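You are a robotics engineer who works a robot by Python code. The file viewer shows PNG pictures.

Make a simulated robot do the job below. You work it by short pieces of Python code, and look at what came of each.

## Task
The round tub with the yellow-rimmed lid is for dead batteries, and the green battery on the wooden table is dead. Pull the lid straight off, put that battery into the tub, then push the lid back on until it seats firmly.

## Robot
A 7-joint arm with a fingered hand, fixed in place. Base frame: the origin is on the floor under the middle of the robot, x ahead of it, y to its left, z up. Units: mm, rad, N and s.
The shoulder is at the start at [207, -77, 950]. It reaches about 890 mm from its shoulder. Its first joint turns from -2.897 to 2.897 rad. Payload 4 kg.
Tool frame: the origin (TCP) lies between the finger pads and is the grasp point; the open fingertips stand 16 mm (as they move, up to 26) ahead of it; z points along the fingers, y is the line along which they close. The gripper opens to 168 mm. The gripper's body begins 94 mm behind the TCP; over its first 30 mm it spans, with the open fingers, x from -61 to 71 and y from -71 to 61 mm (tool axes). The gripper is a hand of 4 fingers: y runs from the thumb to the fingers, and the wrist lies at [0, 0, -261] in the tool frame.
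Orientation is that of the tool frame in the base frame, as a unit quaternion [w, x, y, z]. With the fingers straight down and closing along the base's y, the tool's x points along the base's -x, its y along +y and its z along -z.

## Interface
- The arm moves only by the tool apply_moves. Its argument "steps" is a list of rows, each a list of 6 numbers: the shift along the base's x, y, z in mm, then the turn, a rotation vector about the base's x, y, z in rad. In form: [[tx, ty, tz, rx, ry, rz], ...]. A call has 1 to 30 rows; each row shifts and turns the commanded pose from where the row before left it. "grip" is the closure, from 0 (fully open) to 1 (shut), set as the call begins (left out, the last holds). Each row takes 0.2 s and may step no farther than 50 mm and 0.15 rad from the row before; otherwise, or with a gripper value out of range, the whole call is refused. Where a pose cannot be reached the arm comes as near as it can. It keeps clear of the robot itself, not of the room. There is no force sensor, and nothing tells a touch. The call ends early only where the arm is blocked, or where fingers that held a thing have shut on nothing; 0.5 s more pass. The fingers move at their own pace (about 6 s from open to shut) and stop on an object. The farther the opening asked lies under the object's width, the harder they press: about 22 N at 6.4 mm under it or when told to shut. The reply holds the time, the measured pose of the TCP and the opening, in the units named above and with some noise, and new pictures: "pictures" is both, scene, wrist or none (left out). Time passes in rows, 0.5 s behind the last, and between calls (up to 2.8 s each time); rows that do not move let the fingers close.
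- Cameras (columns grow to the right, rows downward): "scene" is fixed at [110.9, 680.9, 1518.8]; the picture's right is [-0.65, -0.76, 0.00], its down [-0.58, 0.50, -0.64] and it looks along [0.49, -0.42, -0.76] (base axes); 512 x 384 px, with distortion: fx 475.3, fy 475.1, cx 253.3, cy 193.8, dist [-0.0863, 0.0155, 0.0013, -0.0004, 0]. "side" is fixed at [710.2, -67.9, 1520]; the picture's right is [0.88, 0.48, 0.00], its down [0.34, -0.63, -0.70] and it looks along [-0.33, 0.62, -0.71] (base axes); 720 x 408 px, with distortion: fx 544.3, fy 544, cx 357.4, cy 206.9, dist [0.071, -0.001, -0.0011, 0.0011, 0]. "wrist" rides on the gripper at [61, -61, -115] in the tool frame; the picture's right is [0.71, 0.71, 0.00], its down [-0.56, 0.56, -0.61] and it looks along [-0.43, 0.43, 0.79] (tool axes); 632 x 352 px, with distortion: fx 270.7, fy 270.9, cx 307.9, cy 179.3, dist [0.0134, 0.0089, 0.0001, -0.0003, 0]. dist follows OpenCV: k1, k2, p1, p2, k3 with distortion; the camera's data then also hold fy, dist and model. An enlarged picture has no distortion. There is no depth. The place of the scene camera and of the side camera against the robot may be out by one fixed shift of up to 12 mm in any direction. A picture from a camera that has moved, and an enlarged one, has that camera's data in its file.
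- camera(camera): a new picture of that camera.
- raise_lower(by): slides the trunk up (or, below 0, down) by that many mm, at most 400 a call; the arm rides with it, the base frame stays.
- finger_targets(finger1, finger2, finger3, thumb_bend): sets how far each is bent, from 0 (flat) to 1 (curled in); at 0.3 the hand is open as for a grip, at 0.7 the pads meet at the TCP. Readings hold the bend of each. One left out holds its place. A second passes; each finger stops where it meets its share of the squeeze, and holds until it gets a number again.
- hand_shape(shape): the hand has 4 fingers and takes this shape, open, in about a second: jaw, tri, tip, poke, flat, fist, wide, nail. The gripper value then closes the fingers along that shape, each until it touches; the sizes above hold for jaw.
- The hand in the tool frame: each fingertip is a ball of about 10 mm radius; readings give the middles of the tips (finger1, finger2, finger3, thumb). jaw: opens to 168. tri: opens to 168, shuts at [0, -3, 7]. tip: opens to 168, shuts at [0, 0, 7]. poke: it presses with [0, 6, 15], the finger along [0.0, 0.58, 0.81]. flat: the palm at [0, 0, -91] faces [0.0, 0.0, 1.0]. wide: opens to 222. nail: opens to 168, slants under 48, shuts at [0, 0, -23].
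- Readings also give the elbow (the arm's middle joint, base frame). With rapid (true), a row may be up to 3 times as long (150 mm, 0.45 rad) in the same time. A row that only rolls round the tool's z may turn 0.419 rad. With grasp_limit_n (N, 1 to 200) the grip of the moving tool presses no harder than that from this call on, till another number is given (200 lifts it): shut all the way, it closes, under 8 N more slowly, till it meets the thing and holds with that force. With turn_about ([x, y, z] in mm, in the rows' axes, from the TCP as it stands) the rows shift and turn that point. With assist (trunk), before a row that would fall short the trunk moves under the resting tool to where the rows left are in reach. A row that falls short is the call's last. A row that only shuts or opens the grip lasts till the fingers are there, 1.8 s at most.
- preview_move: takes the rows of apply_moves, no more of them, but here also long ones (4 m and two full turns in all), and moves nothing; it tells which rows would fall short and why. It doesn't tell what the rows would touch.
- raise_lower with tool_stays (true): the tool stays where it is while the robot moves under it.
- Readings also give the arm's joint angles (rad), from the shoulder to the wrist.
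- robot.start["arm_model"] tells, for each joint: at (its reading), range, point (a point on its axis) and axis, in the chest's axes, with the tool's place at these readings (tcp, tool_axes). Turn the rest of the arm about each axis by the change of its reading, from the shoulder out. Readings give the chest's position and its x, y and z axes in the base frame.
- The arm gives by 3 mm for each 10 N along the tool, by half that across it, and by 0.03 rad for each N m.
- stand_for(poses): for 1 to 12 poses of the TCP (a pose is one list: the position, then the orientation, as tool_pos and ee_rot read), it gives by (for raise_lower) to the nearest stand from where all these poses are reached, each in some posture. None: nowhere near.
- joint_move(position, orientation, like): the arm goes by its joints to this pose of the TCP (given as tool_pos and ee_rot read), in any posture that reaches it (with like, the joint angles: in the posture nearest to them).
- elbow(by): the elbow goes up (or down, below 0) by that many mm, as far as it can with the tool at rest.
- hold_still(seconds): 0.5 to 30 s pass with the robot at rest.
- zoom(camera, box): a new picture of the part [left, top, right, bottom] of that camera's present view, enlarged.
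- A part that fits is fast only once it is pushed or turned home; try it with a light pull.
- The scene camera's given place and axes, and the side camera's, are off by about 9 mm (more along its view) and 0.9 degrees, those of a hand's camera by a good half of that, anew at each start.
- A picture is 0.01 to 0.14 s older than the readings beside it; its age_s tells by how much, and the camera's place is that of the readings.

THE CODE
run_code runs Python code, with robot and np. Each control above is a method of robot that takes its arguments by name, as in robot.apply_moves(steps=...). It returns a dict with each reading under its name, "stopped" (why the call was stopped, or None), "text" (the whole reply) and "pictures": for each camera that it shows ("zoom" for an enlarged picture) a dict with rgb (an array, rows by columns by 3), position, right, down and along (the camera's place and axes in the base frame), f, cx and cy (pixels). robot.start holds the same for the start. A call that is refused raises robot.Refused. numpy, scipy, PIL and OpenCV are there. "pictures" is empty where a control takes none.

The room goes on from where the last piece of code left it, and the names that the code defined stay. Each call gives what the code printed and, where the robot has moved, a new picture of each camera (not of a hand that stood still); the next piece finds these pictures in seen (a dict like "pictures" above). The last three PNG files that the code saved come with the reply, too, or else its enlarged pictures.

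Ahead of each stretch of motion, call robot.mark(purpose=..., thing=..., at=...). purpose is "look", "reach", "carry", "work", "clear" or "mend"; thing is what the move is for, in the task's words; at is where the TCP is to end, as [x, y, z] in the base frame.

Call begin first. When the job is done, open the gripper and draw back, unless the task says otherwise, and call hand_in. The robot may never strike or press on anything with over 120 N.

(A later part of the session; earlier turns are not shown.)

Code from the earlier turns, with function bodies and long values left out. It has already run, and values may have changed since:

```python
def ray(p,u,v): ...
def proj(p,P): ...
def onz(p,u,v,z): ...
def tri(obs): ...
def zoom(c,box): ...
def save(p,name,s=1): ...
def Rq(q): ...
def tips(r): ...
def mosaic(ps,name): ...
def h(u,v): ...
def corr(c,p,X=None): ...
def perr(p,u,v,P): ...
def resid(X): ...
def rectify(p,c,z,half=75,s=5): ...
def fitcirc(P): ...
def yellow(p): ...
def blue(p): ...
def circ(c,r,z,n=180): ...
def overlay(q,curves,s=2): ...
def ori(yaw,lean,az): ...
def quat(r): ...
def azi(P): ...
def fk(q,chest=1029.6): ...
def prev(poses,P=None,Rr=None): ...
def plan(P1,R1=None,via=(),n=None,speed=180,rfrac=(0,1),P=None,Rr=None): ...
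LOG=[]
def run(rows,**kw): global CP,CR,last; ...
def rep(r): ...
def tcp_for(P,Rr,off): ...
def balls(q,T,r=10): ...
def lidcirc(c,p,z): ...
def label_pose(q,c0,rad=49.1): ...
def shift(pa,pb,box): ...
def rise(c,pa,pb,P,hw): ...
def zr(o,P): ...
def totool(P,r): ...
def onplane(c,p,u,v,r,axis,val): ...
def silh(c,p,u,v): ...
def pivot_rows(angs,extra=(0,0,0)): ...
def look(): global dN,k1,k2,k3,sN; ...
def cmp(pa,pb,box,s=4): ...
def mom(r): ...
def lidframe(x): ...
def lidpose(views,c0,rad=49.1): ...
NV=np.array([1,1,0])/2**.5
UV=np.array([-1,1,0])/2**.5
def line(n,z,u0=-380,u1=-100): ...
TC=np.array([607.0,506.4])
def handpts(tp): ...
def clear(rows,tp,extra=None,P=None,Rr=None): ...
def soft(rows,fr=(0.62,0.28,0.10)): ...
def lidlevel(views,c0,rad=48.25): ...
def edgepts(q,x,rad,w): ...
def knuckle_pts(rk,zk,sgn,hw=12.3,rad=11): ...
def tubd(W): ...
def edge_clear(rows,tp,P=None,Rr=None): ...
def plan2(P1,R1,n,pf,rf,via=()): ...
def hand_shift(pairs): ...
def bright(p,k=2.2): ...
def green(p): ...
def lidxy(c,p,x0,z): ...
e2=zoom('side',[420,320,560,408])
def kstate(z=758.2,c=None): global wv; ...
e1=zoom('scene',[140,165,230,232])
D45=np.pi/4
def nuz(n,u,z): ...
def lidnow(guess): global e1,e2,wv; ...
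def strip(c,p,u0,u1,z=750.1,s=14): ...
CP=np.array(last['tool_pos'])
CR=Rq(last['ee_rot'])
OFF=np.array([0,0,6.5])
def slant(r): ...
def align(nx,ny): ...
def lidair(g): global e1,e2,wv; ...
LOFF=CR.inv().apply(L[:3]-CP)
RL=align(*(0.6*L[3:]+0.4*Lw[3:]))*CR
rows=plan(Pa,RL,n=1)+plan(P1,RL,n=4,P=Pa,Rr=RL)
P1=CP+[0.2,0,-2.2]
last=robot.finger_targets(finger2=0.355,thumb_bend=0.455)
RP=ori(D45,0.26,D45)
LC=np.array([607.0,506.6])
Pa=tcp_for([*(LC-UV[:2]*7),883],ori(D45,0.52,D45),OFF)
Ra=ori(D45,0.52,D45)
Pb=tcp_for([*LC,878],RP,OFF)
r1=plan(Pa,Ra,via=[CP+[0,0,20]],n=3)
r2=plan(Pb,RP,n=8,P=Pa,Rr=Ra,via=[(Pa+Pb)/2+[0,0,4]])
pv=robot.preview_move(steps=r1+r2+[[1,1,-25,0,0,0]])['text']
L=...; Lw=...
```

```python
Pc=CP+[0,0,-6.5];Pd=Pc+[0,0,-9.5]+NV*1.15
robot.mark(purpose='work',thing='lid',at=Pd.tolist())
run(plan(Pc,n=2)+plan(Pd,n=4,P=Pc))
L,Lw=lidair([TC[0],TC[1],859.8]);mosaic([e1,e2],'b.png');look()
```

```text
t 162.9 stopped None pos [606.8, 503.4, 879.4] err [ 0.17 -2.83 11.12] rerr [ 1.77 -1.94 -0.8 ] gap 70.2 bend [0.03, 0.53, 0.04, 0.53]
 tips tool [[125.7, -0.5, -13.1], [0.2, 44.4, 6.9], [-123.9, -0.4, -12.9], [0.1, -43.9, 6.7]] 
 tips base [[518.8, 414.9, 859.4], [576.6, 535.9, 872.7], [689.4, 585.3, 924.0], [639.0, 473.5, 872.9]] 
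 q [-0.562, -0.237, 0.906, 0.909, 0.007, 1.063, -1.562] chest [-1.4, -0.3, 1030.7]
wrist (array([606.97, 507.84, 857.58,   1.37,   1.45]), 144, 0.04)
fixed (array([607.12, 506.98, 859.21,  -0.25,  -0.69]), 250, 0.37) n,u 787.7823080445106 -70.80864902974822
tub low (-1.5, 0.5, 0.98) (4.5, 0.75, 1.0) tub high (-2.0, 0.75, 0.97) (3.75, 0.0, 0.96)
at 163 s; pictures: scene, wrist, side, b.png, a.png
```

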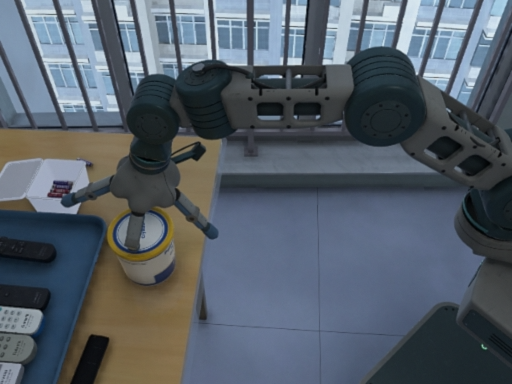

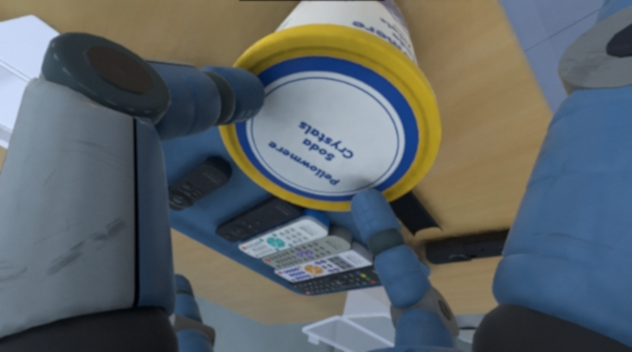

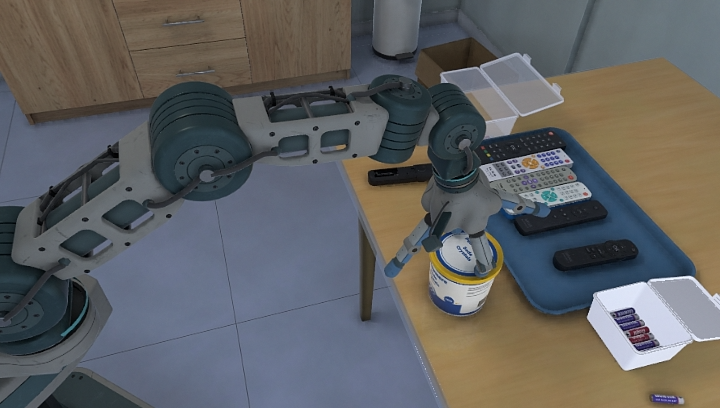

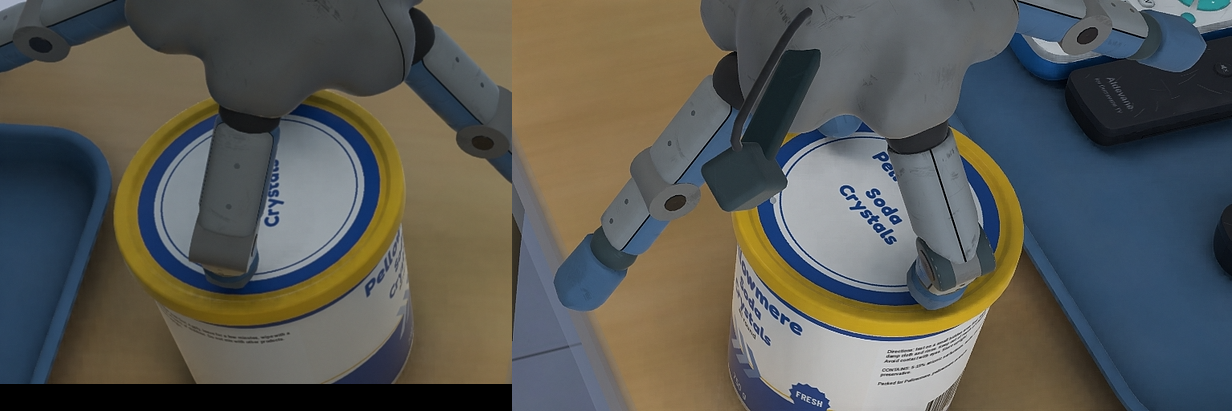

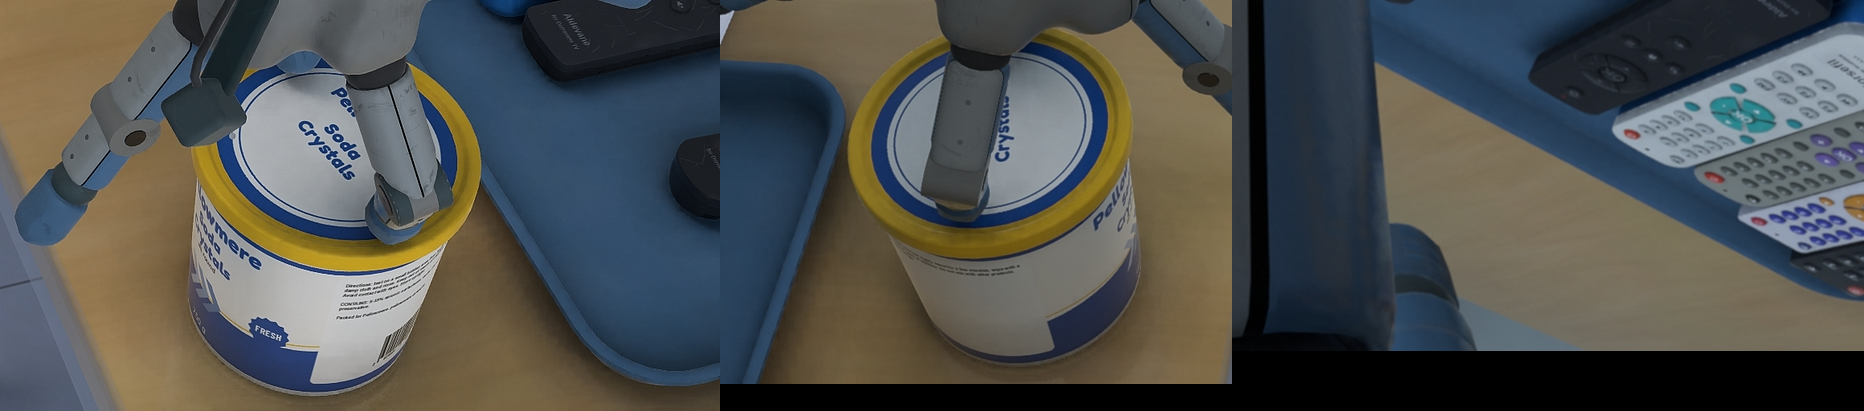

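```python
Pe=tcp_for([607.0,506.8,876.5],RP,OFF)
robot.mark(purpose='work',thing='lid',at=Pe.tolist())
run(plan(Pe,n=3))
L,Lw=lidair([TC[0],TC[1],859.3])
```

```text
t 163.9 stopped None pos [606.8, 505.2, 881.7] err [ 0.98 -0.42 -1.08] rerr [0.01 1.63 1.23] gap 68.8 bend [0.03, 0.53, 0.04, 0.54]
 tips tool [[125.7, -0.5, -13.1], [-0.8, 44.8, 7.0], [-123.9, -0.4, -12.9], [-0.1, -44.6, 7.5]] 
 tips base [[519.0, 416.5, 862.2], [576.9, 538.7, 875.2], [689.4, 587.3, 925.9], [639.8, 475.1, 874.4]] 
 q [-0.565, -0.234, 0.899, 0.899, 0.003, 1.086, -1.56] chest [-1.3, 0.9, 1029.4]
wrist (array([606.77, 507.99, 857.78,   0.72,  -0.  ]), 148, 0.03)
fixed (array([607.07, 506.98, 859.25,  -1.17,  -0.71]), 272, 0.06) n,u 787.7474297092164 -70.77262866562725
at 164 s; pictures: scene, wrist, side, a.png
```

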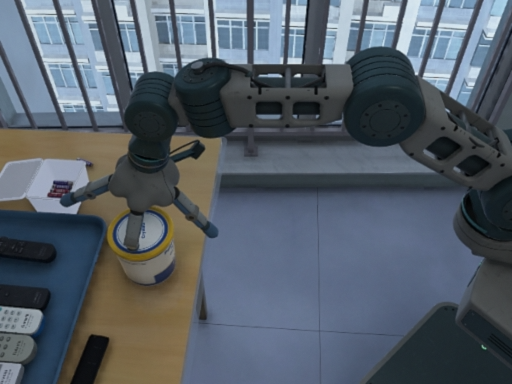

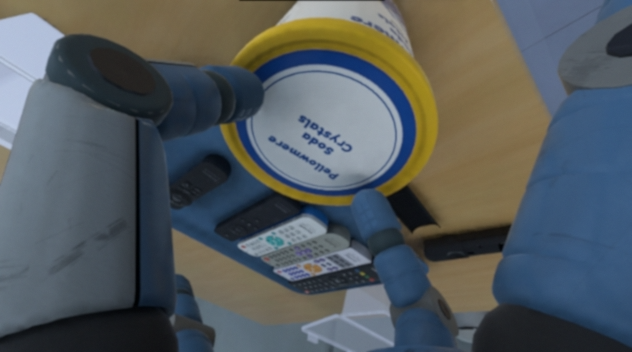

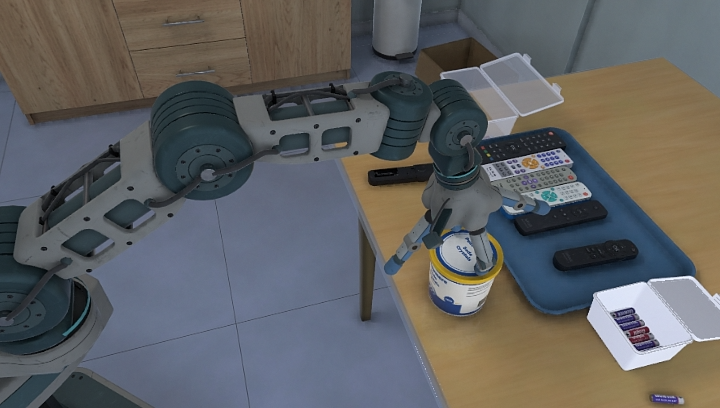

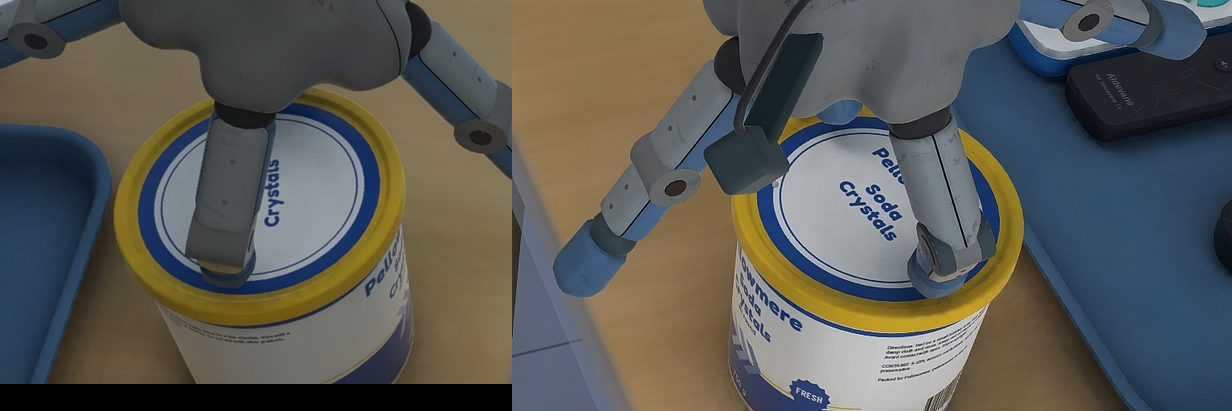

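```python
Pg=tcp_for([607.0,506.9,857.3],RP,OFF)
robot.mark(purpose='reach',thing='lid',at=Pg.tolist())
Pu=CP+[0,0,2]
run(plan(Pu,n=8)+plan(Pg,n=4,P=Pu),grip=0.26)
if last['stopped'] is None and abs(last['tool_pos'][2]-CP[2])<3:
    robot.mark(purpose='work',thing='lid',at=(Pg+[0,0,3.5]).tolist())
    run([[0]*6],grip=0.40,grasp_limit_n=12)
    L0,_=lidair([607,507,859.3]);look()
    run(plan(Pg+[0,0,3.5],n=2))
    L,Lw=lidair([607,507,861]);mosaic([e1,e2],'b.png');look()
```

```text
t 167.4 stopped None pos [607.3, 505.5, 863.1] err [ 1.48 -0.22 -0.48] rerr [0.01 1.63 1.23] gap 122.4 bend [0.03, 0.41, 0.04, 0.41]
 tips tool [[125.7, -0.5, -13.1], [0.5, 71.3, 7.4], [-123.9, -0.4, -12.9], [-0.5, -71.4, 7.0]] 
 tips base [[519.5, 416.8, 843.6], [557.8, 556.9, 855.9], [689.9, 587.6, 907.3], [659.5, 456.7, 856.4]] 
 q [-0.557, -0.243, 0.92, 0.932, 0.003, 1.031, -1.56] chest [-1.3, 0.9, 1029.5]
t 168.5 stopped None pos [605.8, 506.6, 862.6] err [-0.02  0.88 -0.98] rerr [1.84 2.39 1.47] gap 110.6 bend [0.16, 0.43, 0.16, 0.44]
 tips tool [[110.9, 0.2, -1.9], [0.4, 65.3, 6.7], [-110.6, -0.5, -3.2], [-0.5, -62.5, 7.3]] 
 tips base [[529.6, 430.6, 836.0], [560.5, 553.7, 856.2], [681.1, 581.3, 894.1], [651.7, 464.2, 855.5]] 
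 q [-0.557, -0.244, 0.916, 0.939, 0.002, 1.028, -1.557] chest [-1.4, 1.1, 1029.5]
wrist (array([608.49, 506.33, 857.09,   2.88,   1.56]), 180, 0.05)
fixed (array([607.4 , 506.5 , 859.25,  -1.86,   0.41]), 212, 0.04) n,u 787.6504791735949 -71.34630585649207
tub low (-1.5, 1.25, 0.99) (4.75, 0.0, 1.0) tub high (-2.0, 1.5, 0.97) (4.0, -0.75, 0.96)
t 169.3 stopped None pos [607.3, 503.6, 863.7] err [ 1.48 -2.12 -3.38] rerr [-1.36  5.63 -1.16] gap 110.5 bend [0.24, 0.43, 0.27, 0.44]
 tips tool [[101.3, -0.1, 3.0], [0.4, 65.3, 6.7], [-98.1, -0.2, 3.9], [-0.5, -62.5, 7.3]] 
 tips base [[538.5, 434.9, 835.2], [562.1, 550.8, 857.3], [675.4, 571.2, 884.7], [653.1, 461.0, 856.6]] 
 q [-0.555, -0.243, 0.915, 0.935, 0.002, 1.035, -1.557] chest [-1.0, 1.3, 1029.4]
wrist (array([608.11, 504.3 , 857.17,   2.92,   2.16]), 180, 0.04)
fixed (array([607.99, 504.39, 859.27,  -1.73,   0.76]), 213, 0.04) n,u 786.5704105115965 -73.25468707912813
tub low (-2.25, 4.75, 0.99) (7.25, -3.0, 1.0) tub high (-2.5, 5.0, 0.98) (6.75, -3.5, 0.96)
at 169 s; pictures: scene, wrist, side, b.png, a.png
```

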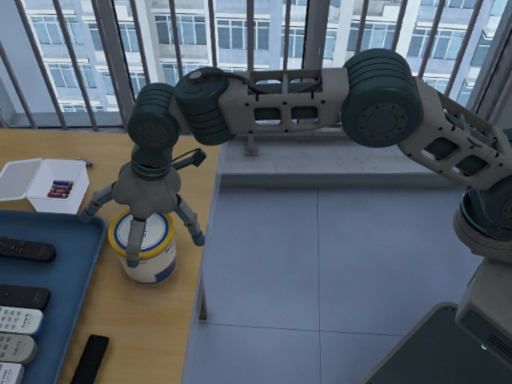

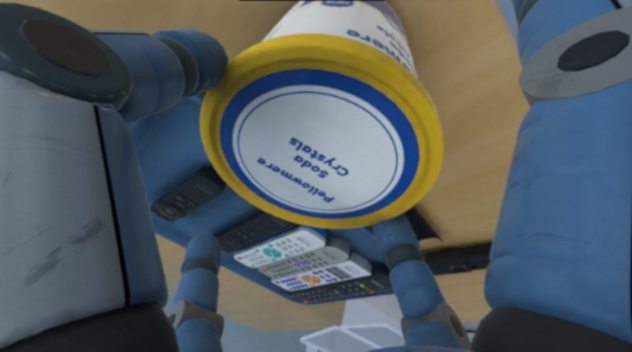

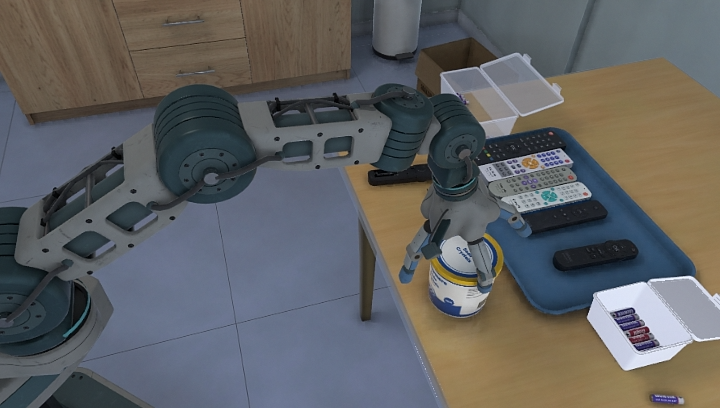

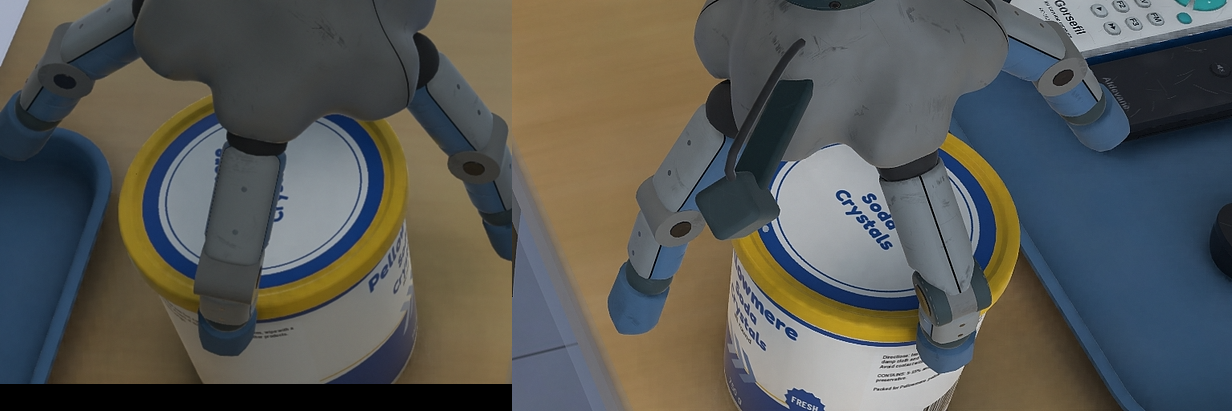

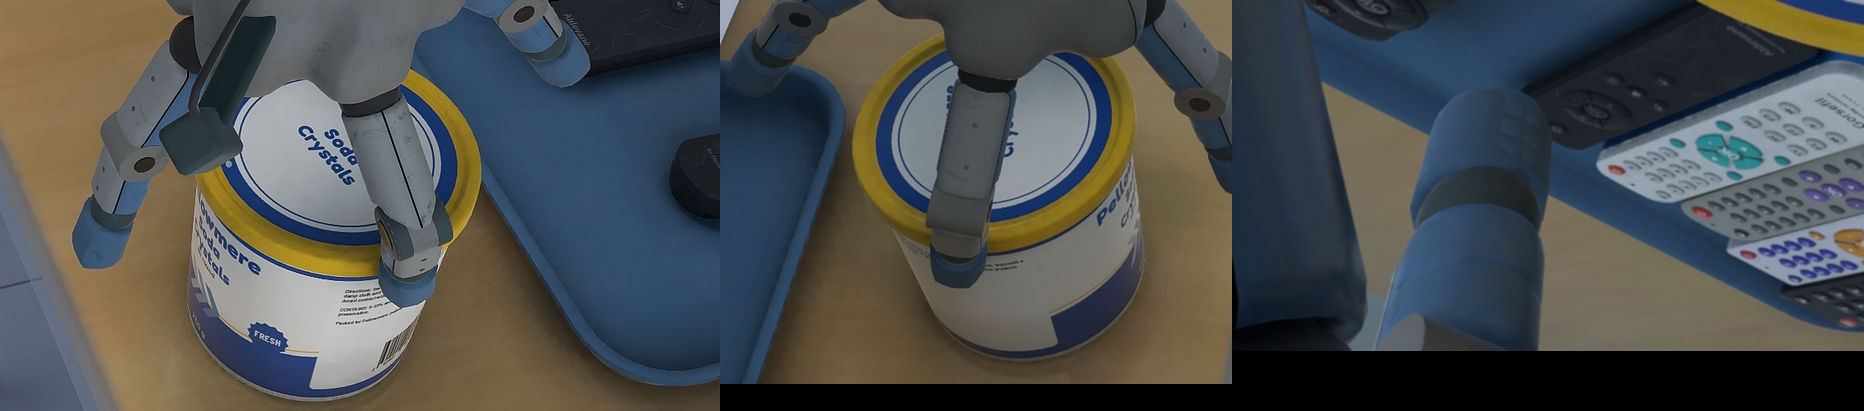

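```python
P1=CP+[0,0,130]-NV*110-UV*40
rows=[[0]*6]*2+plan(P1,via=[CP+[0,0,70]-NV*5],speed=170)
pv=robot.preview_move(steps=rows)['text'];print(pv)
print(clear(rows,[[124,0,-13],[0,74,7],[-124,0,-13],[0,-74,7]]))
if pv.startswith('every'):
    robot.mark(purpose='clear',thing='lid',at=P1.tolist())
    run(rows,grip=0.0,grasp_limit_n=200)
    e1=zoom('scene',[90,195,195,290]);e2=zoom('side',[405,215,525,325])
    print(lidpose([('scene',e1),('side',e2)],[608,504.5,859.3],48.25));mosaic([e1,e2],'b.png')
    sc=robot.camera(camera='scene')['pictures']['scene'];sd=robot.camera(camera='side')['pictures']['side']
    S=robot.start['pictures']
    mosaic([S['scene'],sc],'s.png');mosaic([S['side'],sd],'w.png')
```

```text
every row is in reach
fingertips at the last pose, as now bent (base frame): [[489.0, 330.0, 969.0], [512.0, 446.0, 991.0], [625.0, 466.0, 1019.0], [603.0, 355.0, 991.0]]
[8, 8, 10, 22, 43, 67, 90, 110, 126]
t 172.4 stopped None pos [558.3, 398.8, 997.5] err [ 1.98 -0.85  0.42] rerr [0.01 1.63 1.23] gap 167.9 bend [0.05, 0.3, 0.05, 0.3]
 tips tool [[123.2, -0.3, -12.1], [0.4, 94.0, 6.7], [-123.8, -0.7, -11.8], [-0.5, -92.8, 7.1]] 
 tips base [[472.2, 312.1, 977.7], [492.7, 466.1, 991.0], [641.2, 480.9, 1040.6], [625.6, 334.9, 990.7]] 
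 q [-0.407, -0.354, 0.353, 1.386, -0.019, 1.141, -1.576] chest [-1.3, 0.9, 1029.5]
(array([608.37, 504.67, 859.25,  -0.09,   0.34]), 306, 0.04)
at 172 s; pictures: scene, wrist, side, b.png, s.png, w.png
```

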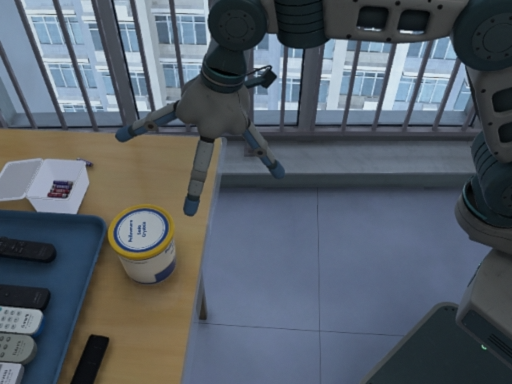

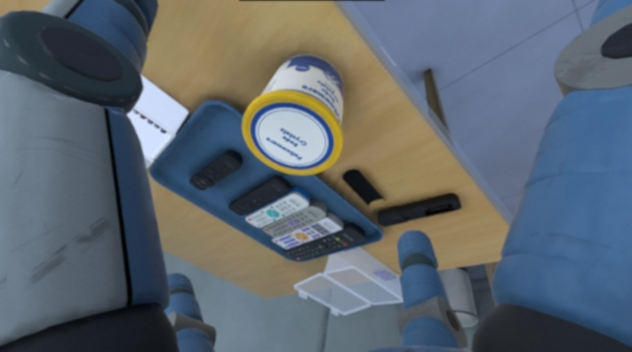

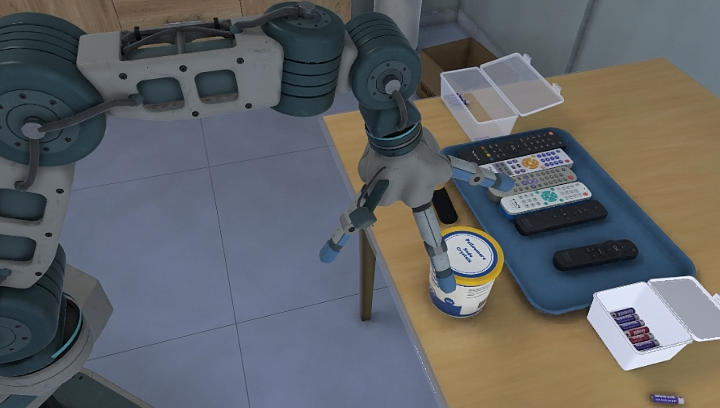

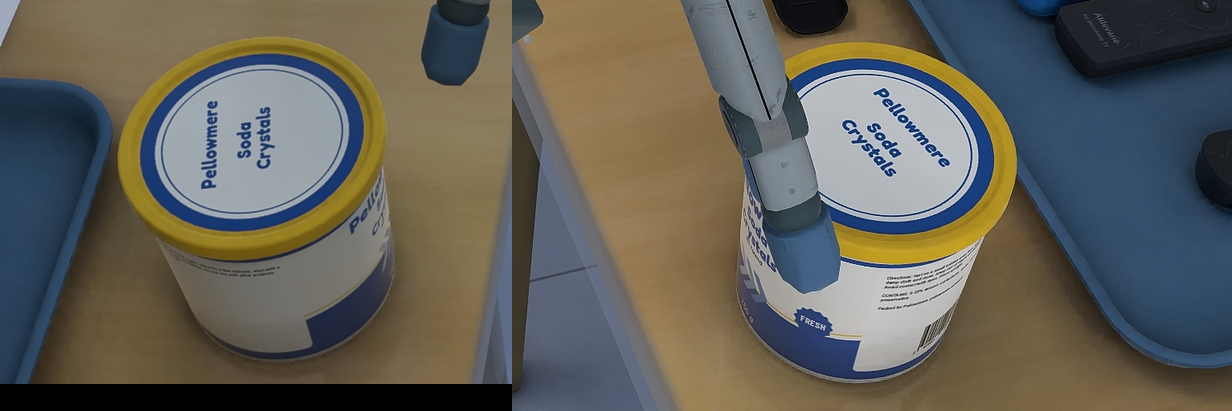

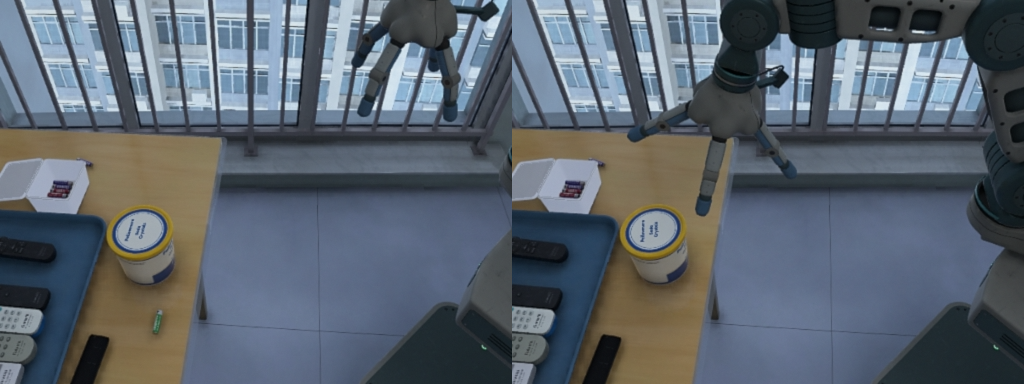

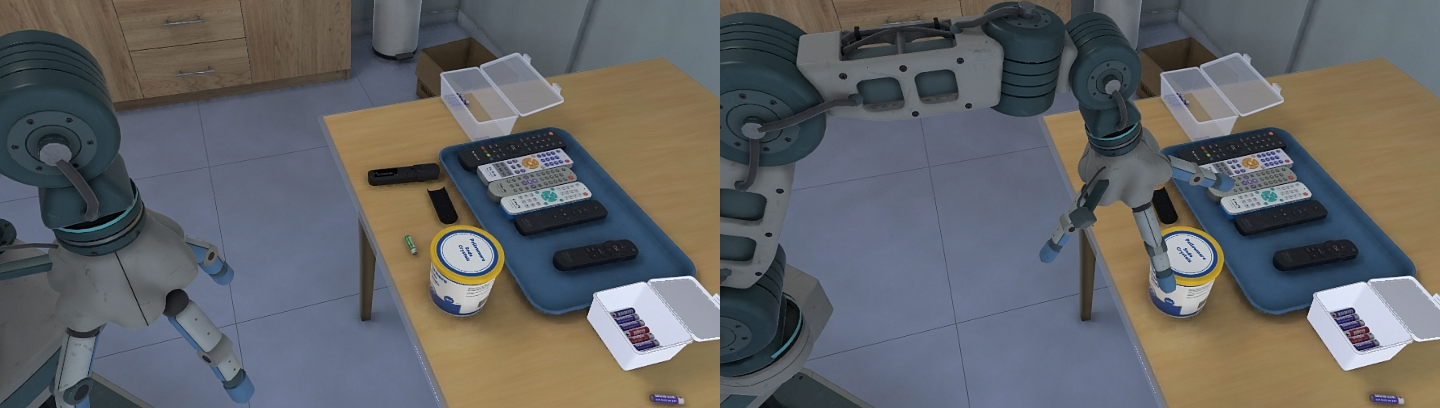

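Request:
hand_in()

```text
Handed in.
```

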